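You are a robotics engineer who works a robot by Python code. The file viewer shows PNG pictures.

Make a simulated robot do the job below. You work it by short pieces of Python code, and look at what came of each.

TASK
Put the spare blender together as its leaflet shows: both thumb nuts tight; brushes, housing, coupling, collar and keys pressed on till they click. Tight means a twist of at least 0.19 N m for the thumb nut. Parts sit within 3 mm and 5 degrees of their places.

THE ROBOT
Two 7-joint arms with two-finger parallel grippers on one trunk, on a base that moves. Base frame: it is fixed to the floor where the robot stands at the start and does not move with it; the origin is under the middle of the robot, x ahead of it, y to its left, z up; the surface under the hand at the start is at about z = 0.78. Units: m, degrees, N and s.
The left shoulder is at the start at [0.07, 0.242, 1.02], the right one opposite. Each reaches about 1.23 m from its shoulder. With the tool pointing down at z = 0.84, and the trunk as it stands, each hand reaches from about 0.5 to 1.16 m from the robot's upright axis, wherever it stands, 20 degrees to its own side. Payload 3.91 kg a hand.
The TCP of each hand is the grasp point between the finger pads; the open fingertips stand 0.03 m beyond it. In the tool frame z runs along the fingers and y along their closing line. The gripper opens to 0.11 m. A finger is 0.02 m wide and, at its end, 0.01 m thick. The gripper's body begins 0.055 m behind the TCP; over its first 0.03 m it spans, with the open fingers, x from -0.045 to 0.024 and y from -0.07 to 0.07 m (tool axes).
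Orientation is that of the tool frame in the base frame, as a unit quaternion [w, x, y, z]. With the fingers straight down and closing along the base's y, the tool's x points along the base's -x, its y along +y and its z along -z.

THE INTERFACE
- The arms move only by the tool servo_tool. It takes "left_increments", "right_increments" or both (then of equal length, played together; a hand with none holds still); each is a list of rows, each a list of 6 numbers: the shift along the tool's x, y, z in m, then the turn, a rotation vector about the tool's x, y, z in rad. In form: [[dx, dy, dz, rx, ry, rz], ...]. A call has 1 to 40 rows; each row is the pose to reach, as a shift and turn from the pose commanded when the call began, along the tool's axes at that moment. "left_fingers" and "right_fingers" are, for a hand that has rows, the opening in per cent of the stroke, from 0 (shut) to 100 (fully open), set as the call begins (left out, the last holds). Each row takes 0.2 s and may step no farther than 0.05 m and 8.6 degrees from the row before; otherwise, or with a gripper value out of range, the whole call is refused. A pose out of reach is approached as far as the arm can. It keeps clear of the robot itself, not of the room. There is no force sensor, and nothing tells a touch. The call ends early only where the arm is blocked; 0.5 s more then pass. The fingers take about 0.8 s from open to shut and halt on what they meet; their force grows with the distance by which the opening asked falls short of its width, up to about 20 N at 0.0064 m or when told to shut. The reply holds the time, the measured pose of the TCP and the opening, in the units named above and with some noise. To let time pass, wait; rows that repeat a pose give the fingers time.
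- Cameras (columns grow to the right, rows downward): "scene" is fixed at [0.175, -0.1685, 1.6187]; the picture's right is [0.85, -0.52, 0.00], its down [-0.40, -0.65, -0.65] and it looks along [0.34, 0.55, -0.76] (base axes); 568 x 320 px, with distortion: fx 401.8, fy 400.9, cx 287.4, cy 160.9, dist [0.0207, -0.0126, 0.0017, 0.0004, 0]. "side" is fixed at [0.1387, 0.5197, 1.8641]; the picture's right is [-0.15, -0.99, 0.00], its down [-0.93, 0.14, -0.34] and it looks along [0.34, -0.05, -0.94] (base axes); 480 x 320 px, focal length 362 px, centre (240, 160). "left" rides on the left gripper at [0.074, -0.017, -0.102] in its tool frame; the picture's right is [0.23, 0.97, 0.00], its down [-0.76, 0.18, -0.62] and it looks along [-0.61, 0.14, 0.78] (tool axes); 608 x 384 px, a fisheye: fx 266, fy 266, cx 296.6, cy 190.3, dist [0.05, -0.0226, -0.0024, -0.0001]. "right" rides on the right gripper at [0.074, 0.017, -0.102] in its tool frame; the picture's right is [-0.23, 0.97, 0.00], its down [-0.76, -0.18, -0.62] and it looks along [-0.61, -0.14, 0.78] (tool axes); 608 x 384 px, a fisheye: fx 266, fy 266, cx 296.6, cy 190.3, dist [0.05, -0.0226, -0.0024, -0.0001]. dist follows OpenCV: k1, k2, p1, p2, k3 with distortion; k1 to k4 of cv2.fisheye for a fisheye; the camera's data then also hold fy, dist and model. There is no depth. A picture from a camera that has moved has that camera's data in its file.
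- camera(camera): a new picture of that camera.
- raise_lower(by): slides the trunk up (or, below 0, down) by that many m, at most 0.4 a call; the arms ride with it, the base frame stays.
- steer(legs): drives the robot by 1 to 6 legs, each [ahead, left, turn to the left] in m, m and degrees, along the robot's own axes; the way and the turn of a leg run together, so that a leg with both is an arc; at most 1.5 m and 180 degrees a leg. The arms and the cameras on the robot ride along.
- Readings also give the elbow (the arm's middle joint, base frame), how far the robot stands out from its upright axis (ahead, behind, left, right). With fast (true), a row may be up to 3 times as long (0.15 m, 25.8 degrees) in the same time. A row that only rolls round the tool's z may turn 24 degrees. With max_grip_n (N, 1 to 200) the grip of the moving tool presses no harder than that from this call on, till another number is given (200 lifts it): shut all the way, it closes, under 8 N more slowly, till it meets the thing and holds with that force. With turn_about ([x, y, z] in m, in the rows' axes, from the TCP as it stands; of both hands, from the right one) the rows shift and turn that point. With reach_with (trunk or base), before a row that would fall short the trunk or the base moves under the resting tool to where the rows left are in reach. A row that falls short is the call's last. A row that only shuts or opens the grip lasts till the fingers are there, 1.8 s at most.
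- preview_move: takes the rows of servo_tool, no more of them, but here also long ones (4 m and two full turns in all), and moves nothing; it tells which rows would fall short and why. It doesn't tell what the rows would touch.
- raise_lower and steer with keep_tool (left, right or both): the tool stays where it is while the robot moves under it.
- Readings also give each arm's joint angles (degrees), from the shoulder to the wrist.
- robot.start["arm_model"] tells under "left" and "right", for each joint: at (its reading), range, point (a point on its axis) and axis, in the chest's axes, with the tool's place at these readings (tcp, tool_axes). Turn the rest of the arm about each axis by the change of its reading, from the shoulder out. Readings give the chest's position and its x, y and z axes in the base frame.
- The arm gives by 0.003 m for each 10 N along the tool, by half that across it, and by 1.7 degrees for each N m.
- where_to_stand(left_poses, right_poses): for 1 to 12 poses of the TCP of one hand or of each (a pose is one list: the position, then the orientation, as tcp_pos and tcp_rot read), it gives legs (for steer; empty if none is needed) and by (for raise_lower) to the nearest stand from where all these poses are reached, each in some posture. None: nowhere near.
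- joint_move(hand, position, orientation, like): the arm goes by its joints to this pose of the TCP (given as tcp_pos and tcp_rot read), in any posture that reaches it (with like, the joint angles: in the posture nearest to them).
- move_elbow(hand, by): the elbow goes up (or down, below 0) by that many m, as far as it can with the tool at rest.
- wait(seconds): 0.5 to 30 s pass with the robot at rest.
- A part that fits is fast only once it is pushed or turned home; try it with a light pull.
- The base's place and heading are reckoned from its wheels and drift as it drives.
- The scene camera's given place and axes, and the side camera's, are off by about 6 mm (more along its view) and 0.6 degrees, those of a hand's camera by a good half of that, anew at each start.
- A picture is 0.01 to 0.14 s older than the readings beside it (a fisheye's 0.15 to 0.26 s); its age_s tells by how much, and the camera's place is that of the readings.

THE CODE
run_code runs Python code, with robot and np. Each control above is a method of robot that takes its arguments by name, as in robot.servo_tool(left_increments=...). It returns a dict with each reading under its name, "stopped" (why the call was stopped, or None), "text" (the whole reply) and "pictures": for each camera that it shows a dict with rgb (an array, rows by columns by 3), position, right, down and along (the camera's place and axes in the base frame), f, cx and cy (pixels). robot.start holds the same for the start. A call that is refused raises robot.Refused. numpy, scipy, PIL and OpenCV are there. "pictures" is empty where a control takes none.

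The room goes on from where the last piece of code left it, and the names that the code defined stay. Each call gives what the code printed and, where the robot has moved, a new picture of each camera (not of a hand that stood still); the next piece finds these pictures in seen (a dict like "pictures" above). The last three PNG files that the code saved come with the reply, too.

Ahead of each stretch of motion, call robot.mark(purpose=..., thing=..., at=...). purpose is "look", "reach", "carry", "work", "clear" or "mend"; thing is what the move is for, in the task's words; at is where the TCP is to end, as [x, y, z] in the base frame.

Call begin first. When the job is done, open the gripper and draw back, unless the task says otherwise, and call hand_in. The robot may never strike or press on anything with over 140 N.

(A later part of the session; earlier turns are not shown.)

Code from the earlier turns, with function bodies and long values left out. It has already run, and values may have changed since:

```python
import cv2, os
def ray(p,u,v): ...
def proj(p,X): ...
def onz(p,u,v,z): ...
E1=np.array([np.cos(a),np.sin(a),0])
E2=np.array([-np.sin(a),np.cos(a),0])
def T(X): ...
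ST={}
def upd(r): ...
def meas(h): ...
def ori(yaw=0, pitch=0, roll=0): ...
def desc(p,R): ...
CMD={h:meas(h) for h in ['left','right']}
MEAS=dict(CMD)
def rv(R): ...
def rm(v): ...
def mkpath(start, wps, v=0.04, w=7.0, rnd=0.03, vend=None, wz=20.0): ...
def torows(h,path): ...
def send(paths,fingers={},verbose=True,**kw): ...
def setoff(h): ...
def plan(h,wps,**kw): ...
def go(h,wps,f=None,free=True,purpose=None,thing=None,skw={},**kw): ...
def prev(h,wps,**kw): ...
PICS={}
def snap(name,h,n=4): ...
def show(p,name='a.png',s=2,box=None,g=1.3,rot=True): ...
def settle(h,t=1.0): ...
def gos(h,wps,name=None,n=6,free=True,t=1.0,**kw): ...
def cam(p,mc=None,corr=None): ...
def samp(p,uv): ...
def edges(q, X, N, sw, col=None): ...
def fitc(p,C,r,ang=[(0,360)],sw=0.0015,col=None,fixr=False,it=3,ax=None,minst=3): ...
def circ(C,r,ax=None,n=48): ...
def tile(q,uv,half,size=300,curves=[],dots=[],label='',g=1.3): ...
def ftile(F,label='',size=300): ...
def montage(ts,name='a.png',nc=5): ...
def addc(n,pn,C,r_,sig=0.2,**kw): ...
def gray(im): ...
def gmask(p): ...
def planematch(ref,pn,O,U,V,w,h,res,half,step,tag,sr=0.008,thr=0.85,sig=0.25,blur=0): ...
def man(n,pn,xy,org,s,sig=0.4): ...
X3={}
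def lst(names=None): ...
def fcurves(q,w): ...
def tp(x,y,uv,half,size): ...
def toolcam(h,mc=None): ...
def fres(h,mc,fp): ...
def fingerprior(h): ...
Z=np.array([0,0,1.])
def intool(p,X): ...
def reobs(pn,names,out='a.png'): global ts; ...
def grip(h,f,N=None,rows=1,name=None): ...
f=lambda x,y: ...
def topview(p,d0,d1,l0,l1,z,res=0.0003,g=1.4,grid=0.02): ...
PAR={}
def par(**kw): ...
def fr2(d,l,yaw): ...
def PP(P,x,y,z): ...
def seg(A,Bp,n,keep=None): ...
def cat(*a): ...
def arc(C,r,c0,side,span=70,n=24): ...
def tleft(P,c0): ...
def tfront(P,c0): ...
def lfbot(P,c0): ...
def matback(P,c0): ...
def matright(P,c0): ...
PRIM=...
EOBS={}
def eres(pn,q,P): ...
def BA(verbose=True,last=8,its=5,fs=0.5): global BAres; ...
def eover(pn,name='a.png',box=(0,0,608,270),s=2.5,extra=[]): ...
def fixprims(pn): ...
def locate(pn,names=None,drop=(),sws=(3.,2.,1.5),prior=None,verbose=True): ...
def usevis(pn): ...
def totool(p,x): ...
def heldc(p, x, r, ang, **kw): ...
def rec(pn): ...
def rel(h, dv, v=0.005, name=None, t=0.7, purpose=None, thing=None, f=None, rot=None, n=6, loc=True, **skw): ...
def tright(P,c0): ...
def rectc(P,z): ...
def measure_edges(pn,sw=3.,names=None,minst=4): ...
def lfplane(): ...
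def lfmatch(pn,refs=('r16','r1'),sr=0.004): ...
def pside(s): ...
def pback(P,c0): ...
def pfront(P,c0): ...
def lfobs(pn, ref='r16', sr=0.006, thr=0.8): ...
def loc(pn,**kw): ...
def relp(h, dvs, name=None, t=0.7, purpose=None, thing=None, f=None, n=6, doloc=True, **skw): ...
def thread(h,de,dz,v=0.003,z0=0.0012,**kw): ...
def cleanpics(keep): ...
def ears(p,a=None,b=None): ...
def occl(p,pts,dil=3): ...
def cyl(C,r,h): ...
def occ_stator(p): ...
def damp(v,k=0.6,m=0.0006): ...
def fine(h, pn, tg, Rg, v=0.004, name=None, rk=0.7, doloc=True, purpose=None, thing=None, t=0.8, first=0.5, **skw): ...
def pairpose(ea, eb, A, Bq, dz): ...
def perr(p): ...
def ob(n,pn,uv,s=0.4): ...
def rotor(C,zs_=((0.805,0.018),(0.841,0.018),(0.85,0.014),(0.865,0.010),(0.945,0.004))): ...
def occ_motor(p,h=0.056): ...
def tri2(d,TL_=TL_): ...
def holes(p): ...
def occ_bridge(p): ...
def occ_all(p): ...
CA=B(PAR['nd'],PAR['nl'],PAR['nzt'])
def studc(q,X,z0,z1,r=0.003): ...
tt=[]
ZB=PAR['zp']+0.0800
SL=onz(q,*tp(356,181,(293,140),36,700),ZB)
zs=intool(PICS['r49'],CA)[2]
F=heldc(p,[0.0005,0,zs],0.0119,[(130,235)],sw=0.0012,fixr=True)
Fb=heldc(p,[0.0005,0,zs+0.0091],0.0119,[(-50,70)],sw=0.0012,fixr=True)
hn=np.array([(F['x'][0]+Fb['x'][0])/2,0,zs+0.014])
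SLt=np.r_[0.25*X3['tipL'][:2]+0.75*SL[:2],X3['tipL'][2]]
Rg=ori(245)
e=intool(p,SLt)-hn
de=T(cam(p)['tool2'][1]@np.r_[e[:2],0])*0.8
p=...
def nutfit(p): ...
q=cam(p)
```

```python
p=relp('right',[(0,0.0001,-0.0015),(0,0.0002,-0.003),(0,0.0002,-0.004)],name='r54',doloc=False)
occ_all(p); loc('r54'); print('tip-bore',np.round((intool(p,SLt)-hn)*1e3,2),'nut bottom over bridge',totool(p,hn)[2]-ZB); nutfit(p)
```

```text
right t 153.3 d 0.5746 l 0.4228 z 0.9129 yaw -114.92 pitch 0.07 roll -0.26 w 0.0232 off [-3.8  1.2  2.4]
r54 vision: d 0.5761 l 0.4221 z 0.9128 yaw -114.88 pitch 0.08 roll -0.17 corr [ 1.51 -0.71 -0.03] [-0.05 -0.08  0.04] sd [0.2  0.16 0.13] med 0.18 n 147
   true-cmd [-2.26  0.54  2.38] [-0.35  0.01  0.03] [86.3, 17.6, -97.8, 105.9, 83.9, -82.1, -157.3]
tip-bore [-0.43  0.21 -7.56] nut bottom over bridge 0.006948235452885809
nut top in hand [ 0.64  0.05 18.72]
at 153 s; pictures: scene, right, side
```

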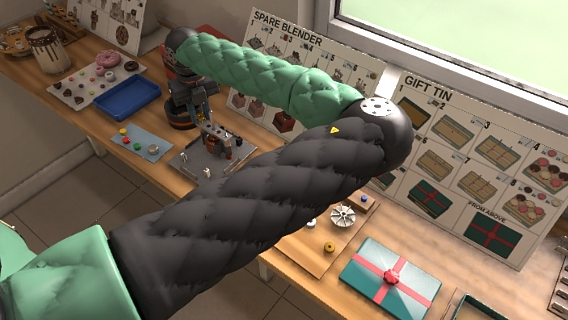

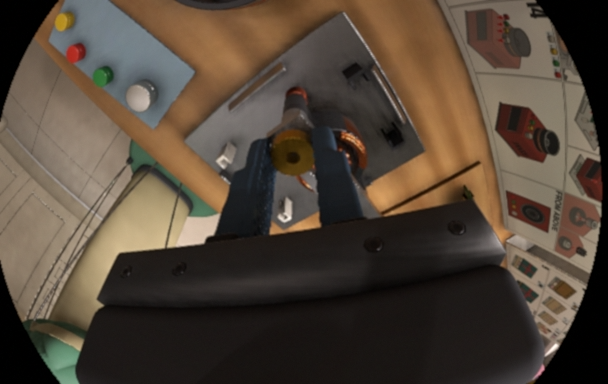

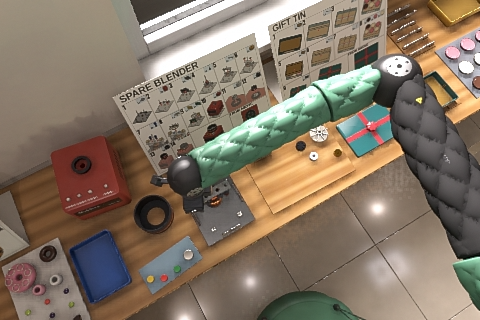

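```python
p=relp('right',[(0,0,-0.0017),(0,0,-0.0035),(0,0,-0.005)],name='r55',doloc=False)
occ_all(p); loc('r55'); print('tip-bore',np.round((intool(p,SLt)-hn)*1e3,2),'nut bottom over bridge',totool(p,hn)[2]-ZB); nutfit(p)
show(p,'a.png',10,(250,100,340,190))
```

```text
right t 154.7 d 0.5768 l 0.4226 z 0.9103 yaw -114.89 pitch 0.01 roll -0.23 w 0.0232 off [-1.6  1.   4.8]
r55 vision: d 0.5765 l 0.4216 z 0.9103 yaw -114.91 pitch 0.09 roll -0.16 corr [-0.29 -0.99  0.03] [-0.1  -0.03 -0.02] sd [0.19 0.15 0.12] med 0.16 n 147
   true-cmd [-1.88  0.05  4.85] [-0.36  0.01  0.  ] [86.1, 17.6, -97.9, 105.8, 83.7, -82.0, -157.4]
tip-bore [ -0.13  -0.35 -10.08] nut bottom over bridge 0.004421469014623258
nut top in hand [ 0.66  0.06 18.72]
at 155 s; pictures: scene, side, a.png
```

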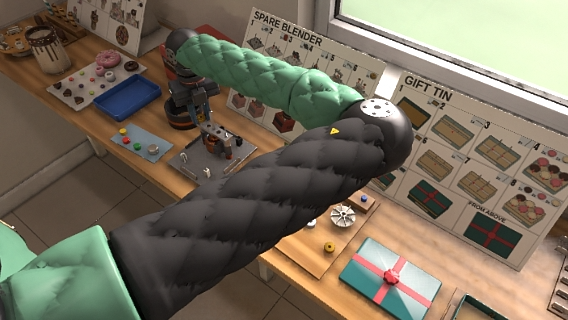

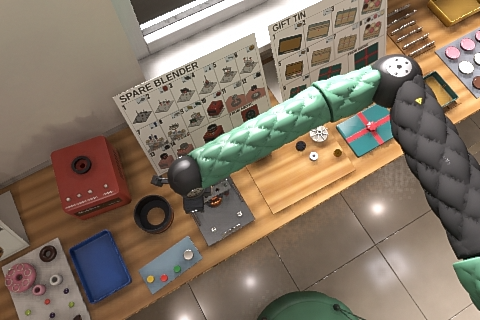

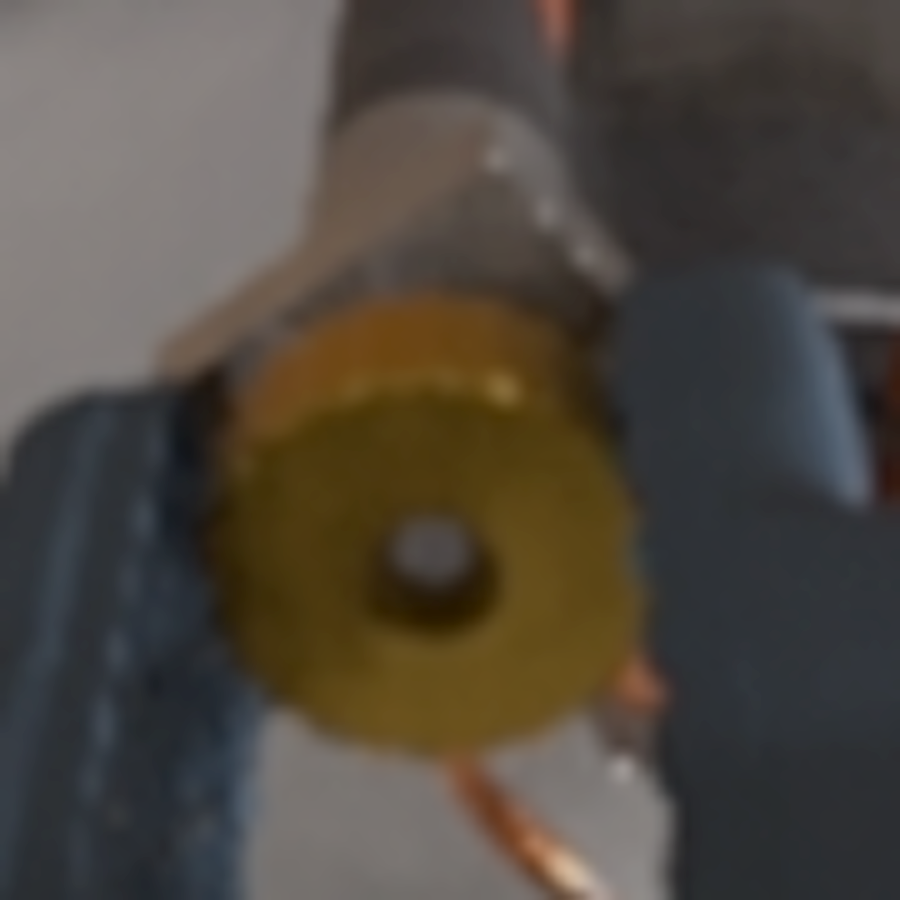

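```python
def turn(h,deg,pt=(0,0,0),dz=0,step=16.,f=None,**kw):
    n=int(np.ceil(abs(deg)/step))+1; u=np.r_[0.5,np.ones(n-2),0.5] if n>2 else np.ones(n); a=np.radians(deg)*np.cumsum(u)/u.sum()
    pt=np.array(pt,float); rows=[[0.,0.,float(dz*x/a[-1]),0.,0.,float(x)] for x in a]
    args={h+'_increments':rows}
    if np.any(pt): args['turn_about']=[float(x) for x in pt]
    if f is not None: args[h+'_fingers']=float(f)
    r=upd(robot.servo_tool(**args,**kw))
    if r['stopped']: print('STOPPED',r['text'])
    p0,Rc=CMD[h]; Rl=rm([0,0,a[-1]]); CMD[h]=(p0+Rc@(pt-Rl@pt+[0,0,dz]),Rc@Rl); return r
robot.mark(purpose='work',thing='thumb nut',at=[round(float(x),4) for x in MEAS['right'][0]])
try: turn('right',155,(hn[0],0,0))
except robot.Refused as ex: print('refused',ex); turn('right',155,(hn[0],0,0),fast=True)
settle('right',0.7); p=snap('r56','right',6)
occ_all(p); loc('r56'); print('axis',np.round(T(totool(p,hn)-SLt)*1e3,2),'nut bottom over bridge',totool(p,hn)[2]-ZB,ST['right_grip_width']); nutfit(p)
eover('r56','a.png');
```

```text
r56 vision: d 0.5755 l 0.4225 z 0.9096 yaw 90.15 pitch 0.10 roll -0.03 corr [ 1.18 -0.01  0.56] [-0.09 -0.12  0.  ] sd [0.21 0.19 0.13] med 0.08 n 107
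   true-cmd [-3.14 -0.38  4.11] [-0.25 -0.2   0.06] [80.1, 18.0, -91.4, 105.8, 79.4, -87.9, -3.3]
axis [ -0.79  -0.39 -10.82] nut bottom over bridge 0.0036815303241087838 0.0231
nut top in hand [ 0.22 -0.06 18.72]
at 158 s; pictures: scene, right, side, a.png
```

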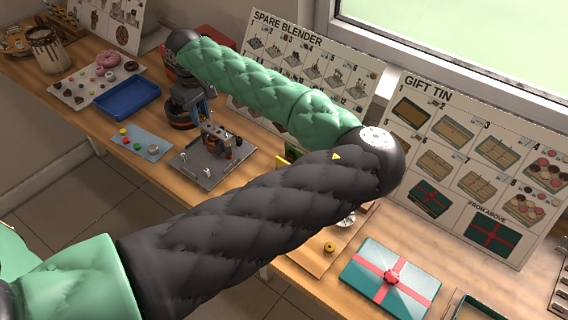

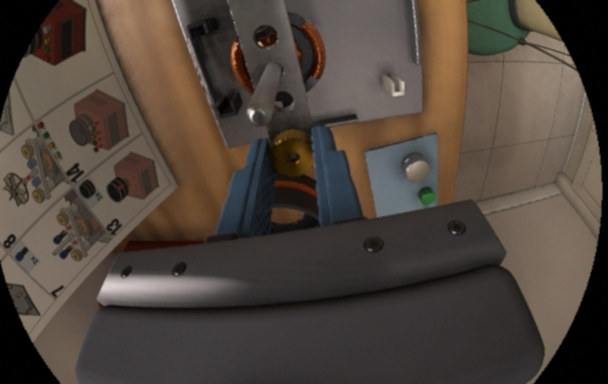

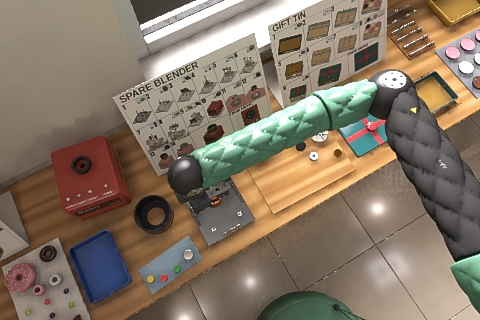

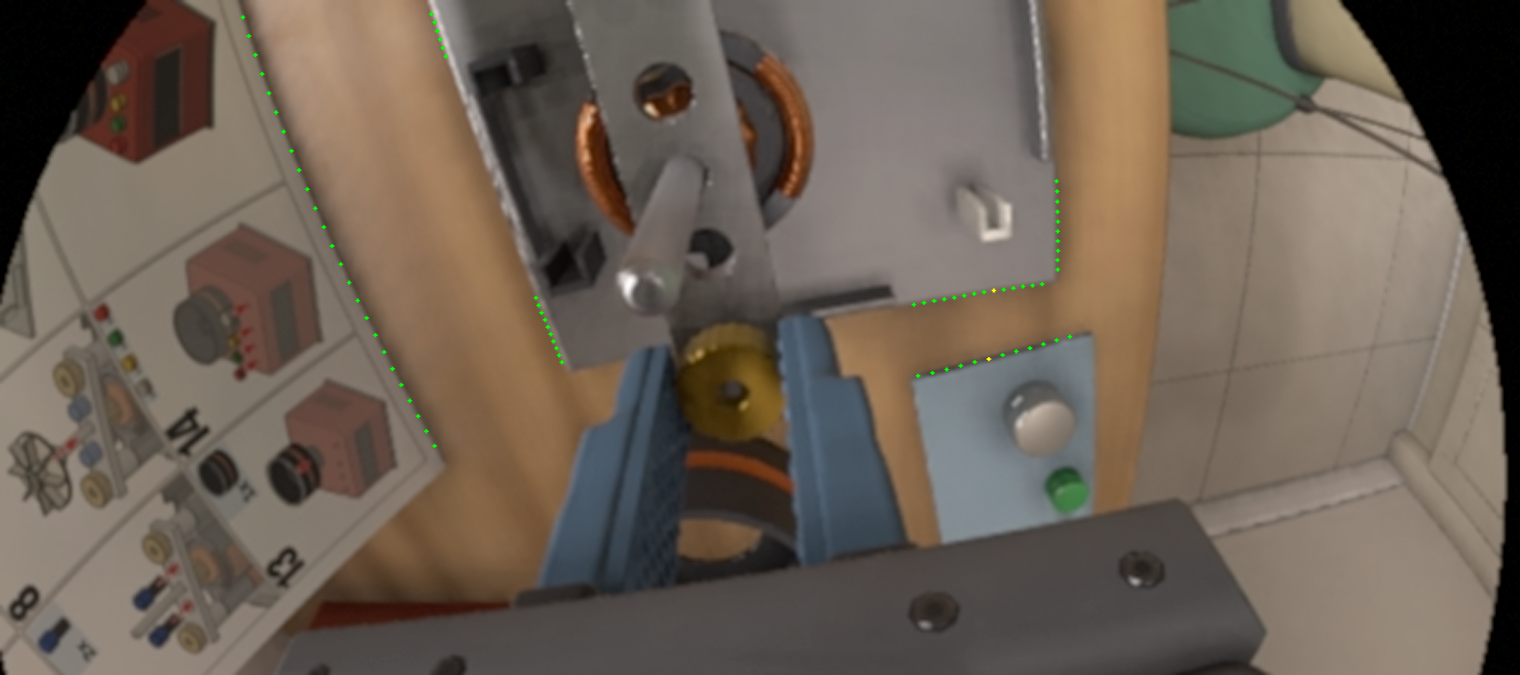

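```python
def nuttile(pn,size=500): 
    p=PICS[pn]; q=cam(p); t,R=q['tool2']; ax=(R[:,0],R[:,1])
    return tile(q,(293,152),27,size,[circ(totool(p,[0.00066,0,zs]),0.0119,ax)],label=pn,g=1.6)
montage([nuttile(n) for n in['r54','r55','r56']])
```

```text
at 158 s; pictures: a.png
```

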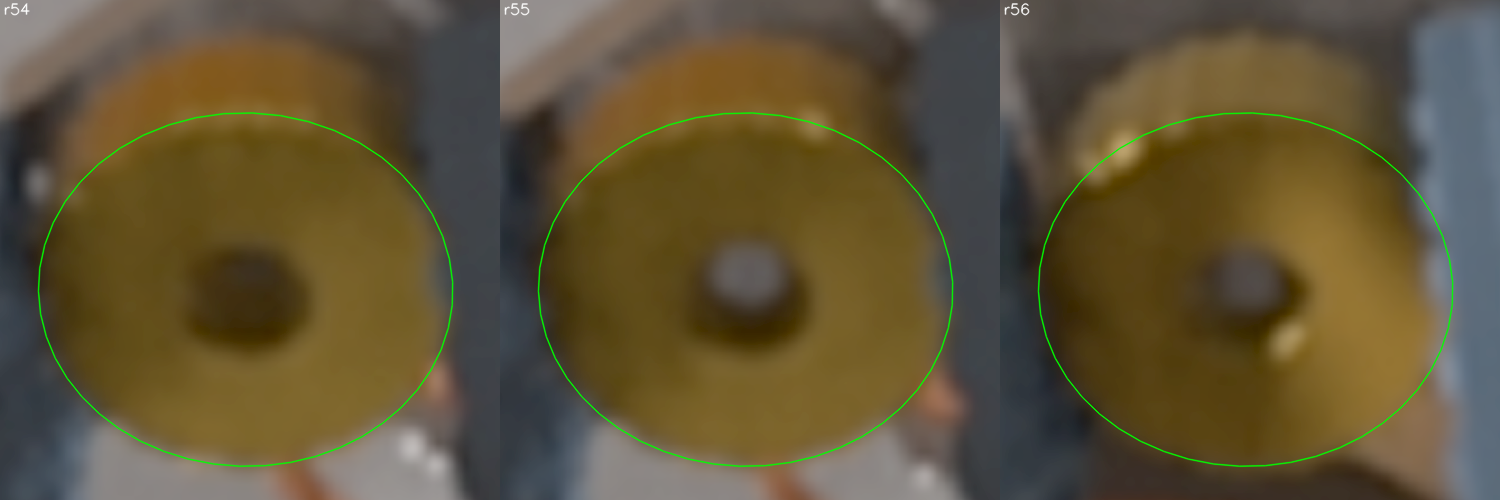

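```python
def nutstate(pn,S=None):
    settle('right',0.7); p=snap(pn,'right',6); occ_all(p); loc(pn)
    print('axis',np.round(T(totool(p,hn)-(SLt if S is None else S))*1e3,2),'nut bottom over bridge %.2f'%((totool(p,hn)[2]-ZB)*1e3),ST['right_grip_width']); return p
turn('right',168,(hn[0],0,0),dz=0.0,step=20)
p=nutstate('r57'); montage([nuttile(n) for n in['r55','r56','r57']]); eover('r57','b.png');
```

```text
r57 vision: d 0.5762 l 0.4217 z 0.9092 yaw -77.86 pitch -0.14 roll -0.02 corr [ 0.29 -0.46 -0.31] [-0.02 -0.07 -0.11] sd [0.18 0.16 0.15] med 0.12 n 115
   true-cmd [-2.54  0.16  3.73] [-0.21 -0.13  0.05] [68.2, 17.2, -78.5, 105.8, 70.7, -99.4, 161.5]
axis [ -0.23   0.17 -11.21] nut bottom over bridge 3.30 0.0231
at 161 s; pictures: scene, right, side, a.png, b.png
```

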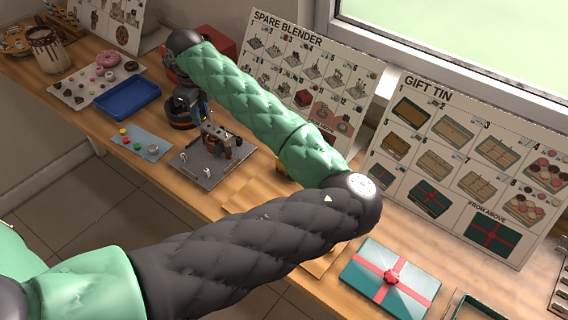

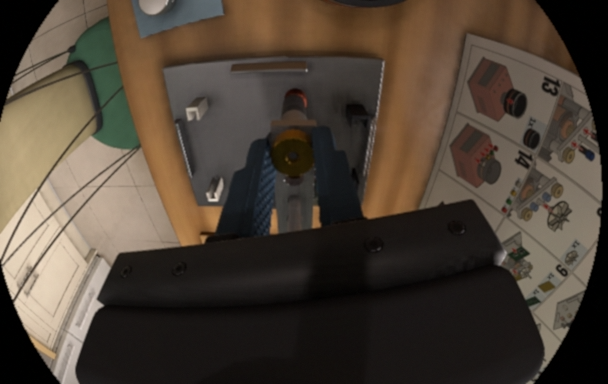

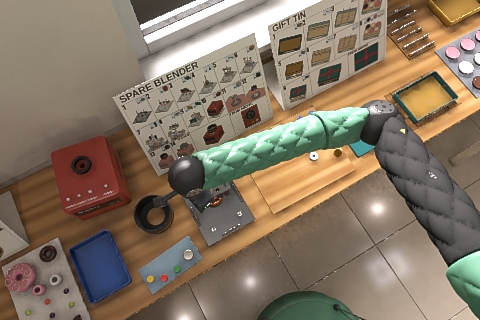

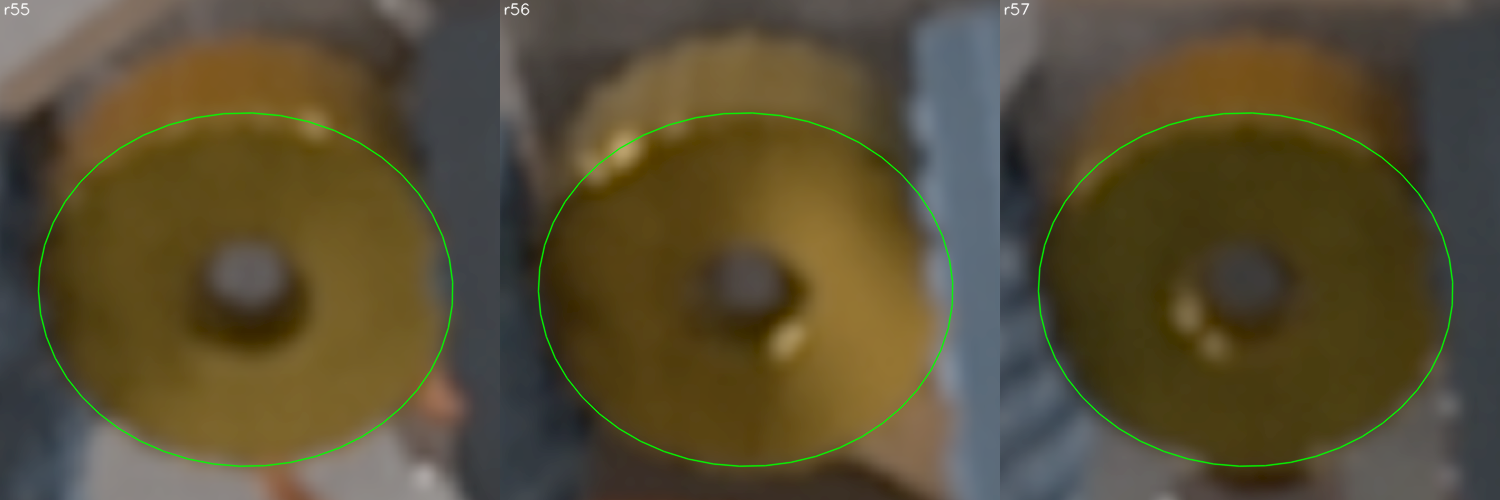

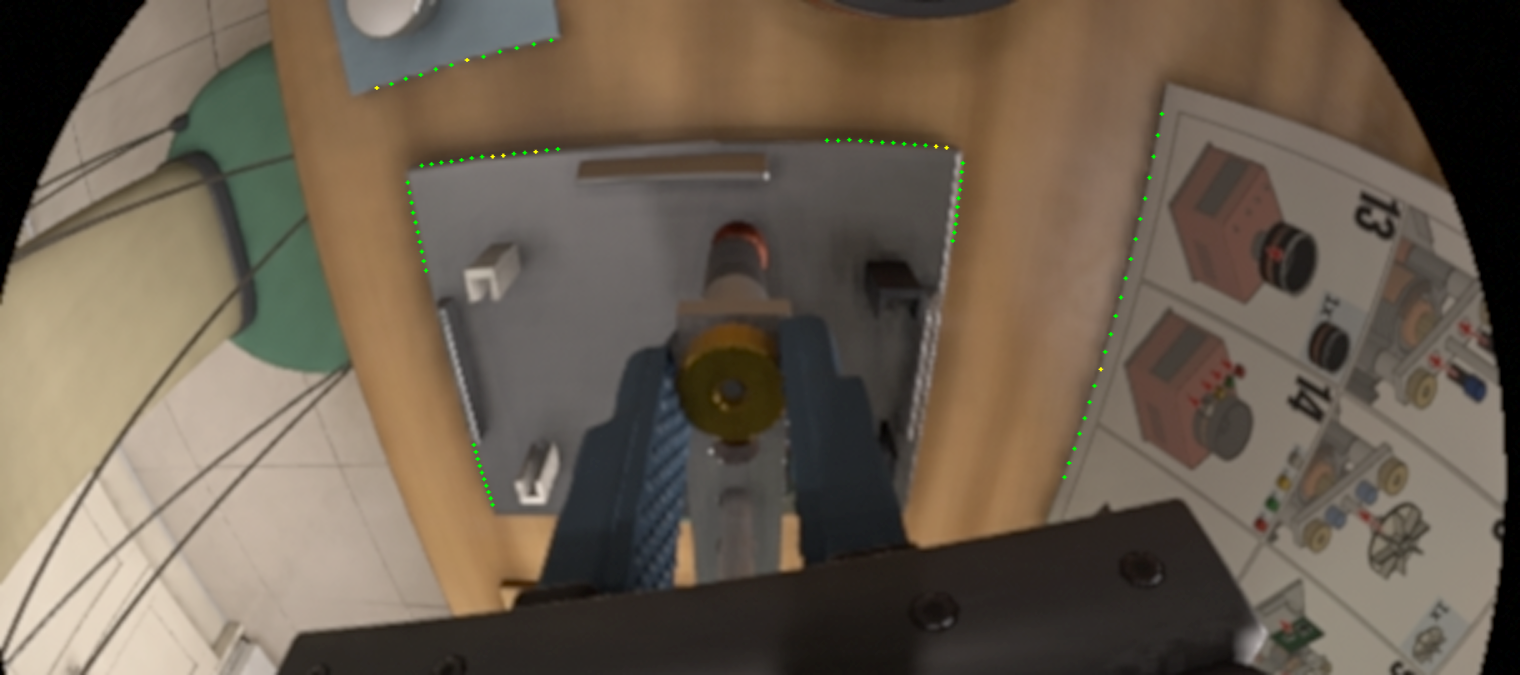

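```python
def nutz(p,S):
    # height of the nut's top from its outline, given the stud's axis
    q=cam(p); out=[]
    for zg in [p.get('zg',0.8895)]:
        C=np.r_[S[:2],zg]; v=(C-q['position']); a0=np.degrees(np.arctan2(v@E2,v@E1))
        F=fitc(p,C,0.0119,ang=[(a0-45,a0+45)],sw=0.002,fixr=True); G=fitc(p,C-Z*0.0091,0.0119,ang=[(a0+135,a0+225)],sw=0.002,fixr=True)
        u=v[:2]/np.linalg.norm(v[:2]); k=np.linalg.norm(v[:2])/-v[2]
        z1=zg+((F['C']-C)[:2]@u)/((np.linalg.norm(v[:2])+0.0119)/-v[2]); z2=zg+((G['C']-C)[:2]@u)/((np.linalg.norm(v[:2])-0.0119)/(-v[2]+0.009))
    return round(z1*1e3,2),round(z2*1e3,2)
def stroke(deg,pt,N,name,S,back=None,dz=0):
    robot.mark(purpose='work',thing='thumb nut',at=[round(float(x),4) for x in MEAS['right'][0]])
    upd(robot.servo_tool(right_increments=[[0.]*6],right_fingers=27.))
    turn('right',-(back or deg),pt,step=23,dz=-dz)
    upd(robot.servo_tool(right_increments=[[0.]*6],right_fingers=0.,max_grip_n=N))
    p=nutstate(name+'a',S); print('  nut z',nutz(p,S)); t=[nuttile(name+'a',400)]
    turn('right',deg,pt,step=20,dz=dz)
    p=nutstate(name+'b',S); print('  nut z',nutz(p,S)); return t+[nuttile(name+'b',400)]
SA=np.r_[(SLt[:2]+X3['tipL'][:2])/2,SLt[2]]
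print('r55',nutz(PICS['r55'],SA),'r57',nutz(PICS['r57'],SA),ST['right_elbow'])
tt=stroke(323,(hn[0],0,0),9,'r58',SA)
montage([nuttile('r55',400),nuttile('r57',400)]+tt,nc=4)
```

```text
r55 (np.float64(891.31), np.float64(890.69)) r57 (np.float64(890.66), np.float64(890.32)) [0.4708, 0.1069, 1.0308]
r58a vision: d 0.5764 l 0.4221 z 0.9086 yaw -114.69 pitch -0.02 roll 0.03 corr [-0.04 -0.73 -0.49] [-0.05  0.01  0.05] sd [0.19 0.15 0.12] med 0.13 n 147
   true-cmd [-1.94  0.5   3.15] [-0.34 -0.21  0.22] [86.5, 17.6, -98.4, 105.9, 83.7, -81.4, -157.4]
axis [  0.77   0.15 -11.79] nut bottom over bridge 2.72 0.0235
  nut z (np.float64(890.28), np.float64(890.01))
r58b vision: d 0.5763 l 0.4219 z 0.9078 yaw -77.95 pitch 0.03 roll -0.14 corr [ 0.32 -0.53 -0.26] [-0.06 -0.06  0.01] sd [0.18 0.16 0.15] med 0.16 n 113
   true-cmd [-2.48  0.39  2.29] [-0.41 -0.04 -0.04] [68.6, 17.1, -79.0, 105.7, 71.1, -99.1, 161.7]
axis [  0.13  -0.   -12.65] nut bottom over bridge 1.86 0.0235
  nut z (np.float64(889.57), np.float64(889.43))
at 172 s; pictures: scene, side, a.png
```

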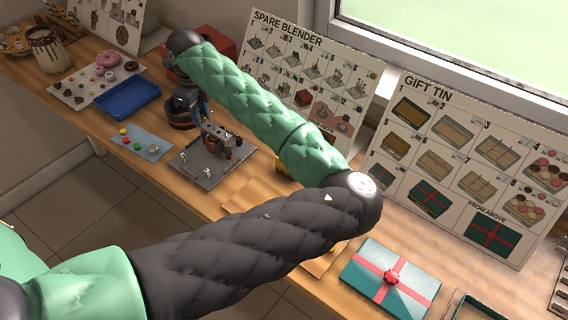

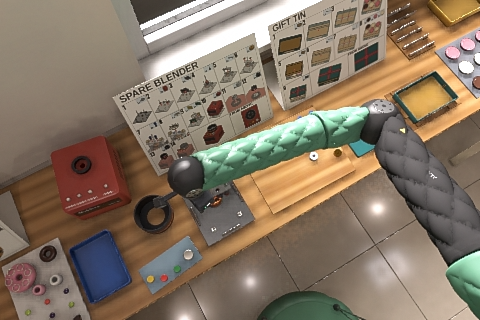

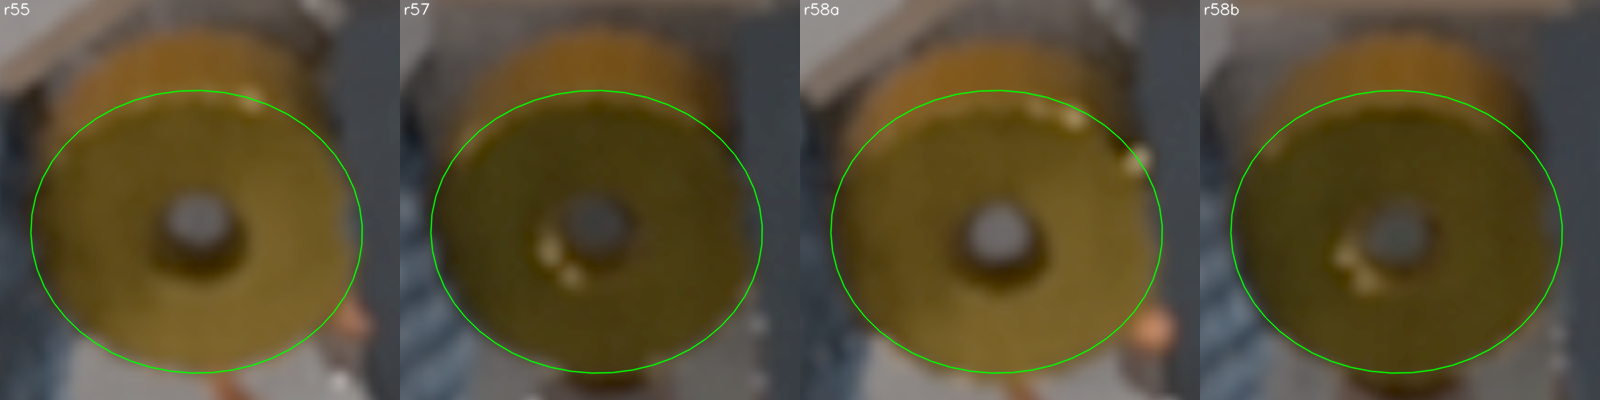

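```python
def stroke(deg,pt,N,name,S,back=None,dz=0.0007,mid=False):
    robot.mark(purpose='work',thing='thumb nut',at=[round(float(x),4) for x in MEAS['right'][0]])
    upd(robot.servo_tool(right_increments=[[0.]*6],right_fingers=27.))
    turn('right',-(back or deg),pt,step=23)
    upd(robot.servo_tool(right_increments=[[0.]*6],right_fingers=0.,max_grip_n=N))
    if mid: p=nutstate(name+'a',S); print('  nut z',nutz(p,S))
    turn('right',deg,pt,step=21,dz=dz)
    p=nutstate(name+'b',S); print('  nut z',nutz(p,S)); return [nuttile(name+'b',400)]
tt=stroke(328,(0.0004,0,0),9,'r59',SA)
tt+=stroke(328,(0.0004,0,0),9,'r60',SA)
montage([nuttile('r57',400),nuttile('r58b',400)]+tt,nc=4)
```

```text
r59b vision: d 0.5761 l 0.4221 z 0.9068 yaw -78.13 pitch 0.01 roll 0.20 corr [ 0.34 -0.89  0.58] [-0.03 -0.07 -0.02] sd [0.18 0.16 0.15] med 0.14 n 113
   true-cmd [-2.68  0.6   2.02] [-0.31 -0.37 -0.22] [69.0, 17.3, -79.4, 105.9, 71.2, -98.5, 162.1]
axis [  0.12   0.27 -13.62] nut bottom over bridge 0.89 0.0235
  nut z (np.float64(889.63), np.float64(888.18))
r60b vision: d 0.5762 l 0.4218 z 0.9061 yaw -78.39 pitch -0.26 roll 0.14 corr [ 0.29 -0.44  0.69] [-0.07 -0.09  0.03] sd [0.18 0.16 0.15] med 0.14 n 112
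   true-cmd [-2.58  0.29  2.07] [-0.07 -0.26 -0.48] [69.2, 17.5, -79.8, 105.9, 71.4, -98.1, 162.4]
axis [  0.16   0.1  -14.26] nut bottom over bridge 0.24 0.0234
  nut z (np.float64(887.9), np.float64(888.03))
at 192 s; pictures: scene, side, a.png
```

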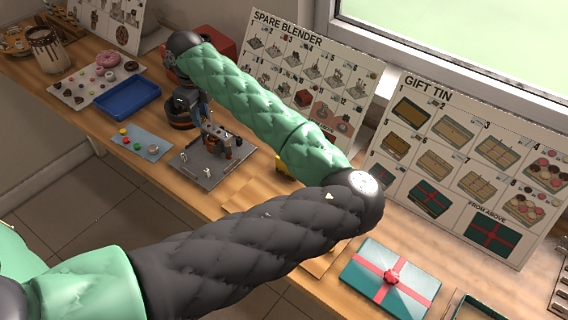

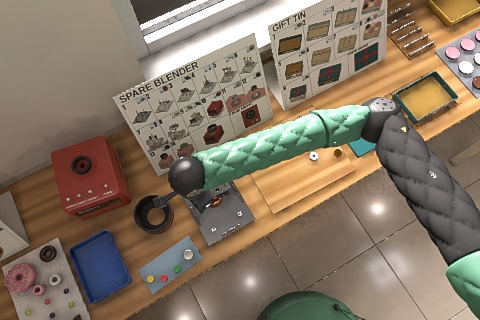

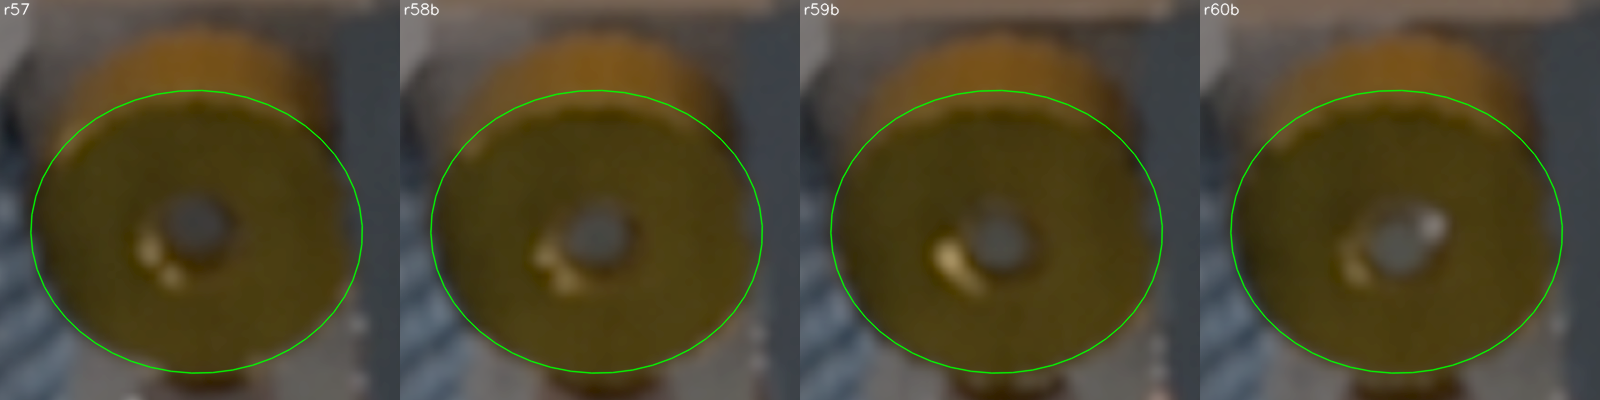

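```python
tt+=stroke(328,(0.0004,0,0),9,'r61',SA,dz=0.0003)
def nutshift(a,b):
    ga,gb=[gray(PICS[x]['rgb']) for x in(a,b)]; m=np.zeros(ga.shape,np.uint8); cv2.ellipse(m,(293,152),(15,25),0,0,360,255,-1); cv2.circle(m,(293,157),9,0,-1)
    ca,cb=[cv2.GaussianBlur((PICS[x]['rgb'][...,0].astype(np.float32)-PICS[x]['rgb'][...,2])/(PICS[x]['rgb'].sum(-1)+10.).astype(np.float32),(0,0),0.7).astype(np.float32) for x in(a,b)]
    Wm=np.eye(2,3,dtype=np.float32); cv2.findTransformECC(ca[120:185,270:316],cb[120:185,270:316],Wm,cv2.MOTION_TRANSLATION,(3,50,1e-5),m[120:185,270:316],1)
    uv=np.array([293,152.]); za=tri_z(PICS[a],uv,SA); zb=tri_z(PICS[b],uv+Wm[:,2],SA); return np.round(Wm[:,2],2),round((zb-za)*1e3,2)
def tri_z(p,uv,S):
    q=cam(p); d=ray(q,*uv); o=q['position']; t=((S-o)[:2]@d[:2])/(d[:2]@d[:2]); return (o+t*d)[2]
for a,b in[('r57','r58b'),('r58b','r59b'),('r59b','r60b'),('r60b','r61b')]: print(a,b,nutshift(a,b))
montage([nuttile('r58b',400)]+tt,nc=4); eover('r61b','b.png');
```

```text
r61b vision: d 0.5763 l 0.4222 z 0.9055 yaw -78.01 pitch -0.11 roll 0.06 corr [ 0.24 -0.04  0.48] [-0.02 -0.09 -0.03] sd [0.18 0.15 0.15] med 0.11 n 112
   true-cmd [-2.44  0.62  1.74] [-0.23 -0.21 -0.1 ] [69.5, 17.4, -80.2, 105.8, 71.6, -97.9, 162.2]
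axis [  0.26   0.35 -14.9 ] nut bottom over bridge -0.39 0.0243
  nut z (np.float64(887.45), np.float64(887.12))
r57 r58b (array([-0.67,  0.84], dtype=float32), np.float64(-0.76))
r58b r59b (array([ 0.69, -0.27], dtype=float32), np.float64(-1.7))
r59b r60b (array([ 1.51, -0.12], dtype=float32), np.float64(-0.45))
r60b r61b (array([0.16, 0.11], dtype=float32), np.float64(-0.98))
at 202 s; pictures: scene, side, a.png, b.png
```

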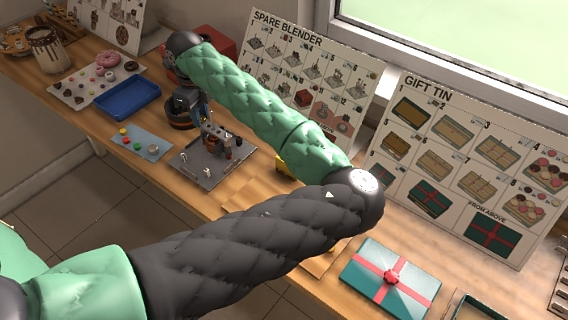

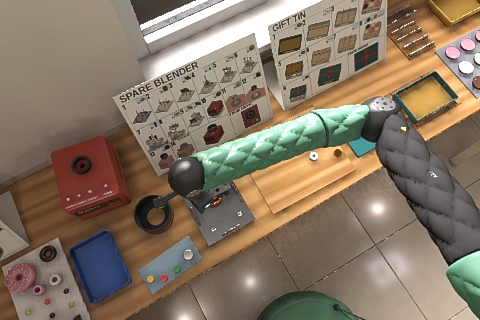

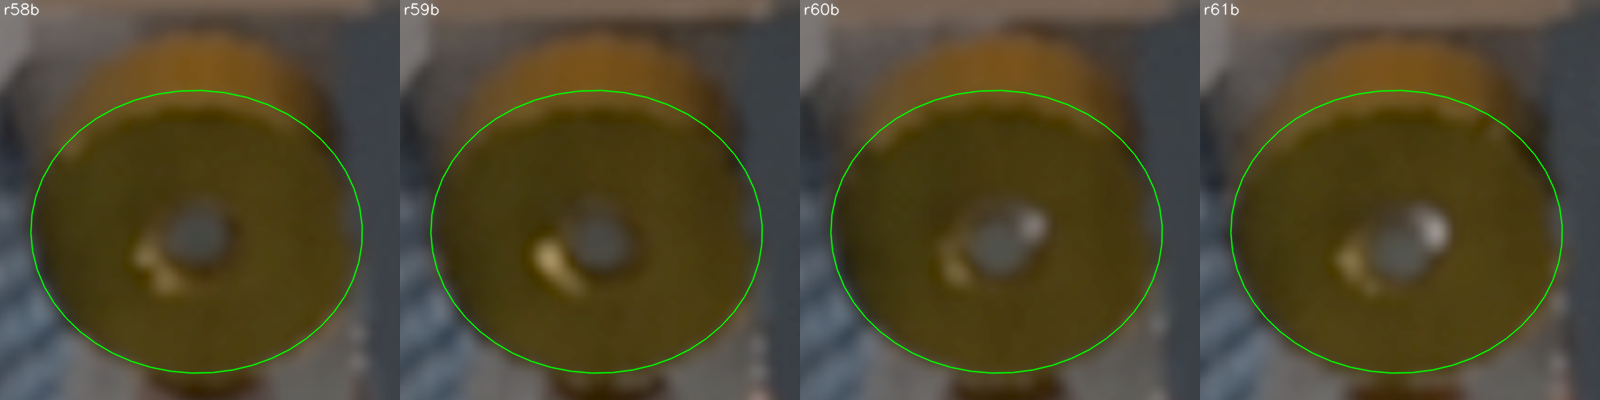

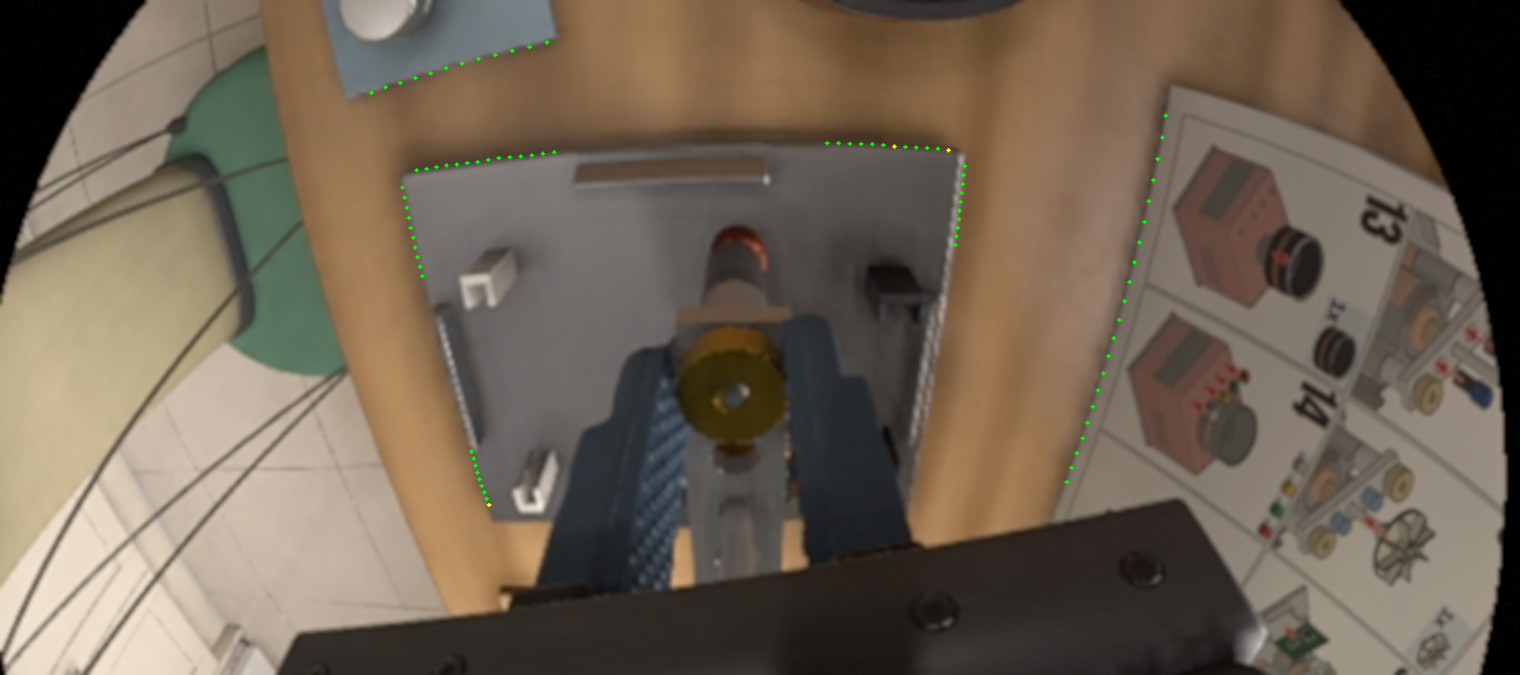

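```python
def plateres(pn):
    # plate pose against the room (leaflet, mat, collar, tray)
    p=PICS[pn]; allp=list(p['prims']); room=[n for n in allp if n not in('pL','pR','pB','pF')]
    q=cam(p); out={}
    for n,(i0,uv,nr) in EOBS[pn].items():
        X,_=PRIM[n](PAR,p['c0']); out[n]=round(float(np.median(np.sum((proj(q,X[i0])-uv)*nr,1))),2)
    print('  edge residuals px',out)
pt=(0.0004,0,0)
robot.mark(purpose='work',thing='thumb nut',at=[round(float(x),4) for x in MEAS['right'][0]])
upd(robot.servo_tool(right_increments=[[0.]*6],right_fingers=27.5))
turn('right',-168,pt,step=23)
upd(robot.servo_tool(right_increments=[[0.]*6],right_fingers=0.,max_grip_n=200))
p=nutstate('r62a',SA); plateres('r62a'); print(nutz(p,SA))
turn('right',20,pt,step=7,dz=0.0015)
p=nutstate('r62b',SA); plateres('r62b'); print(nutz(p,SA))
montage([nuttile('r62a',600),nuttile('r62b',600)])
```

```text
r62a vision: d 0.5755 l 0.4242 z 0.9060 yaw 90.31 pitch 0.08 roll 0.01 corr [-0.03 -0.4   0.22] [-0.13 -0.05  0.14] sd [0.21 0.19 0.13] med 0.08 n 105
   true-cmd [-3.15  1.85  2.2 ] [-0.27 -0.17  0.22] [80.2, 17.9, -92.2, 105.6, 79.2, -87.2, -3.3]
axis [ -0.42   1.04 -14.44] nut bottom over bridge 0.07 0.0238
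  edge residuals px {'pL': -0.01, 'pB': 0.06, 'pF': -0.05, 'lfB': 0.08, 'mR': -0.29}
(np.float64(886.88), np.float64(885.81))
r62b vision: d 0.5758 l 0.4232 z 0.9057 yaw 70.59 pitch -0.07 roll 0.03 corr [-0.07 -0.14 -0.53] [-0.09 -0.03  0.08] sd [0.16 0.14 0.12] med 0.08 n 140
   true-cmd [-3.08  0.84  3.39] [-0.4  -0.12  0.5 ] [79.6, 18.0, -91.3, 105.6, 79.0, -88.1, 16.2]
axis [ -0.46  -0.02 -14.74] nut bottom over bridge -0.24 0.0232
  edge residuals px {'pL': -0.04, 'pB': 0.03, 'pF': 0.04, 'lfB': 0.14, 'mB': -0.0, 'mR': -0.11}
(np.float64(889.39), np.float64(885.92))
at 208 s; pictures: scene, right, side, a.png
```

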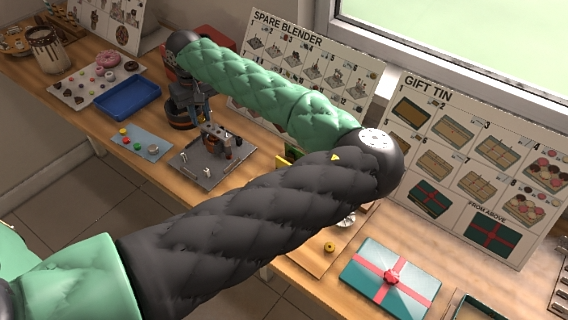

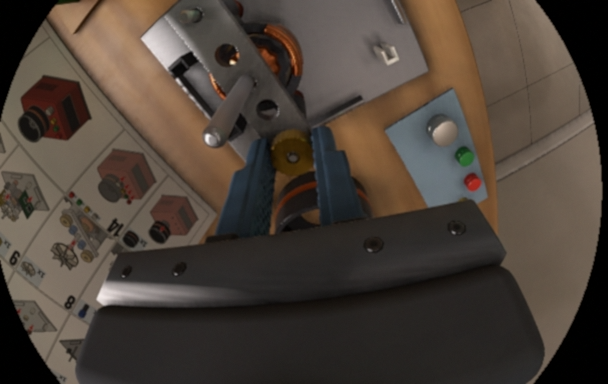

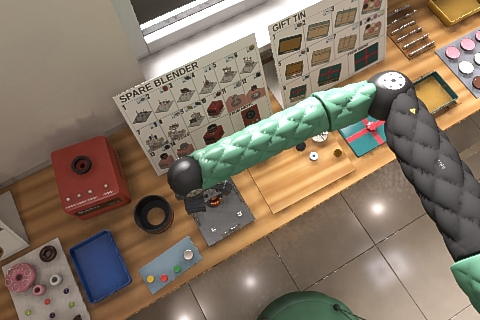

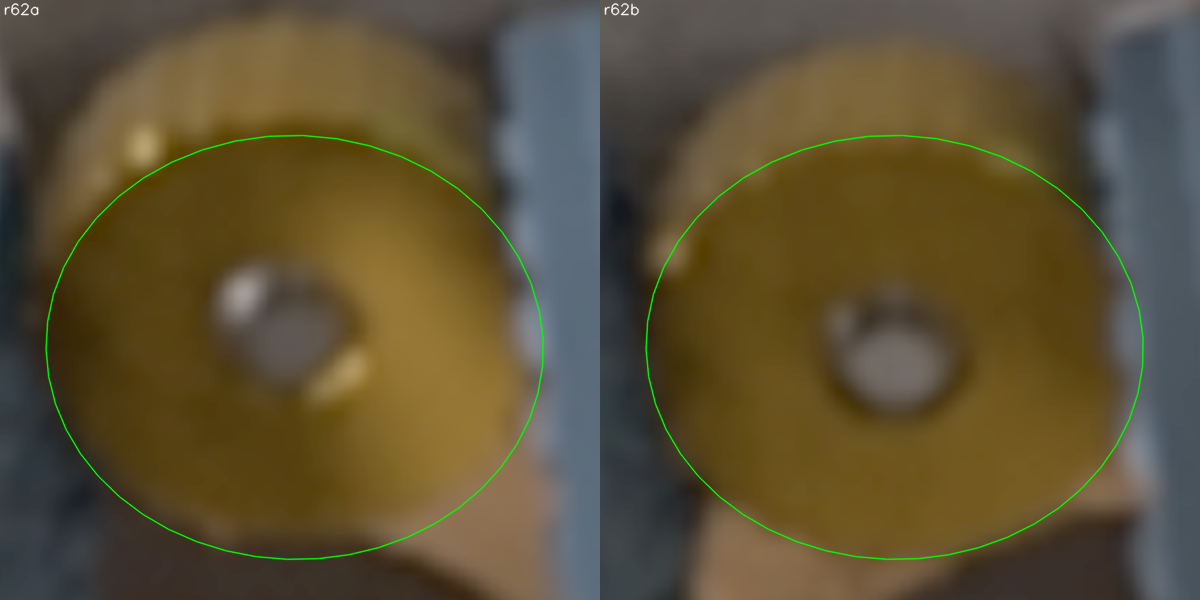

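```python
turn('right',50,pt,step=9)
p=nutstate('r62c',SA); plateres('r62c'); print(nutz(p,SA))
turn('right',50,pt,step=9)
p=nutstate('r62d',SA); plateres('r62d'); print(nutz(p,SA))
montage([nuttile(n,500) for n in('r62b','r62c','r62d')])
```

```text
r62c vision: d 0.5769 l 0.4235 z 0.9051 yaw 20.58 pitch 0.10 roll -0.16 corr [-0.36 -0.3  -0.01] [-0.24 -0.18  0.26] sd [0.25 0.19 0.14] med 0.17 n 91
   true-cmd [-2.14  1.46  2.81] [-0.46 -0.33  0.49] [76.3, 18.0, -87.8, 105.6, 76.6, -91.1, 65.7]
axis [  0.44   0.71 -15.33] nut bottom over bridge -0.83 0.0238
  edge residuals px {'pL': -0.23, 'pR': -0.08, 'colT': 0.08, 'colB': 0.2, 'colH': -0.07, 'lfB': -0.25, 'mB': -0.0, 'mR': -0.45}
(np.float64(887.81), np.float64(887.47))
r62d vision: d 0.5769 l 0.4214 z 0.9045 yaw -30.12 pitch -0.17 roll 0.27 corr [-0.02 -0.7  -0.88] [ 0.15 -0.02  0.09] sd [0.19 0.13 0.11] med 0.12 n 154
   true-cmd [-2.14 -0.31  2.28] [-0.03 -0.16 -0.21] [72.8, 17.8, -84.0, 105.6, 74.0, -94.4, 115.2]
axis [  0.36  -0.58 -15.86] nut bottom over bridge -1.35 0.0232
  edge residuals px {'pL': 0.05, 'pR': 0.23, 'pB': 0.14, 'pF': 0.04, 'colT': -0.21, 'colB': -0.06, 'colH': -0.08, 'tF': 0.02, 'lfB': 0.02, 'tR': -0.3}
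(np.float64(887.97), np.float64(887.55))
at 213 s; pictures: scene, right, side, a.png
```

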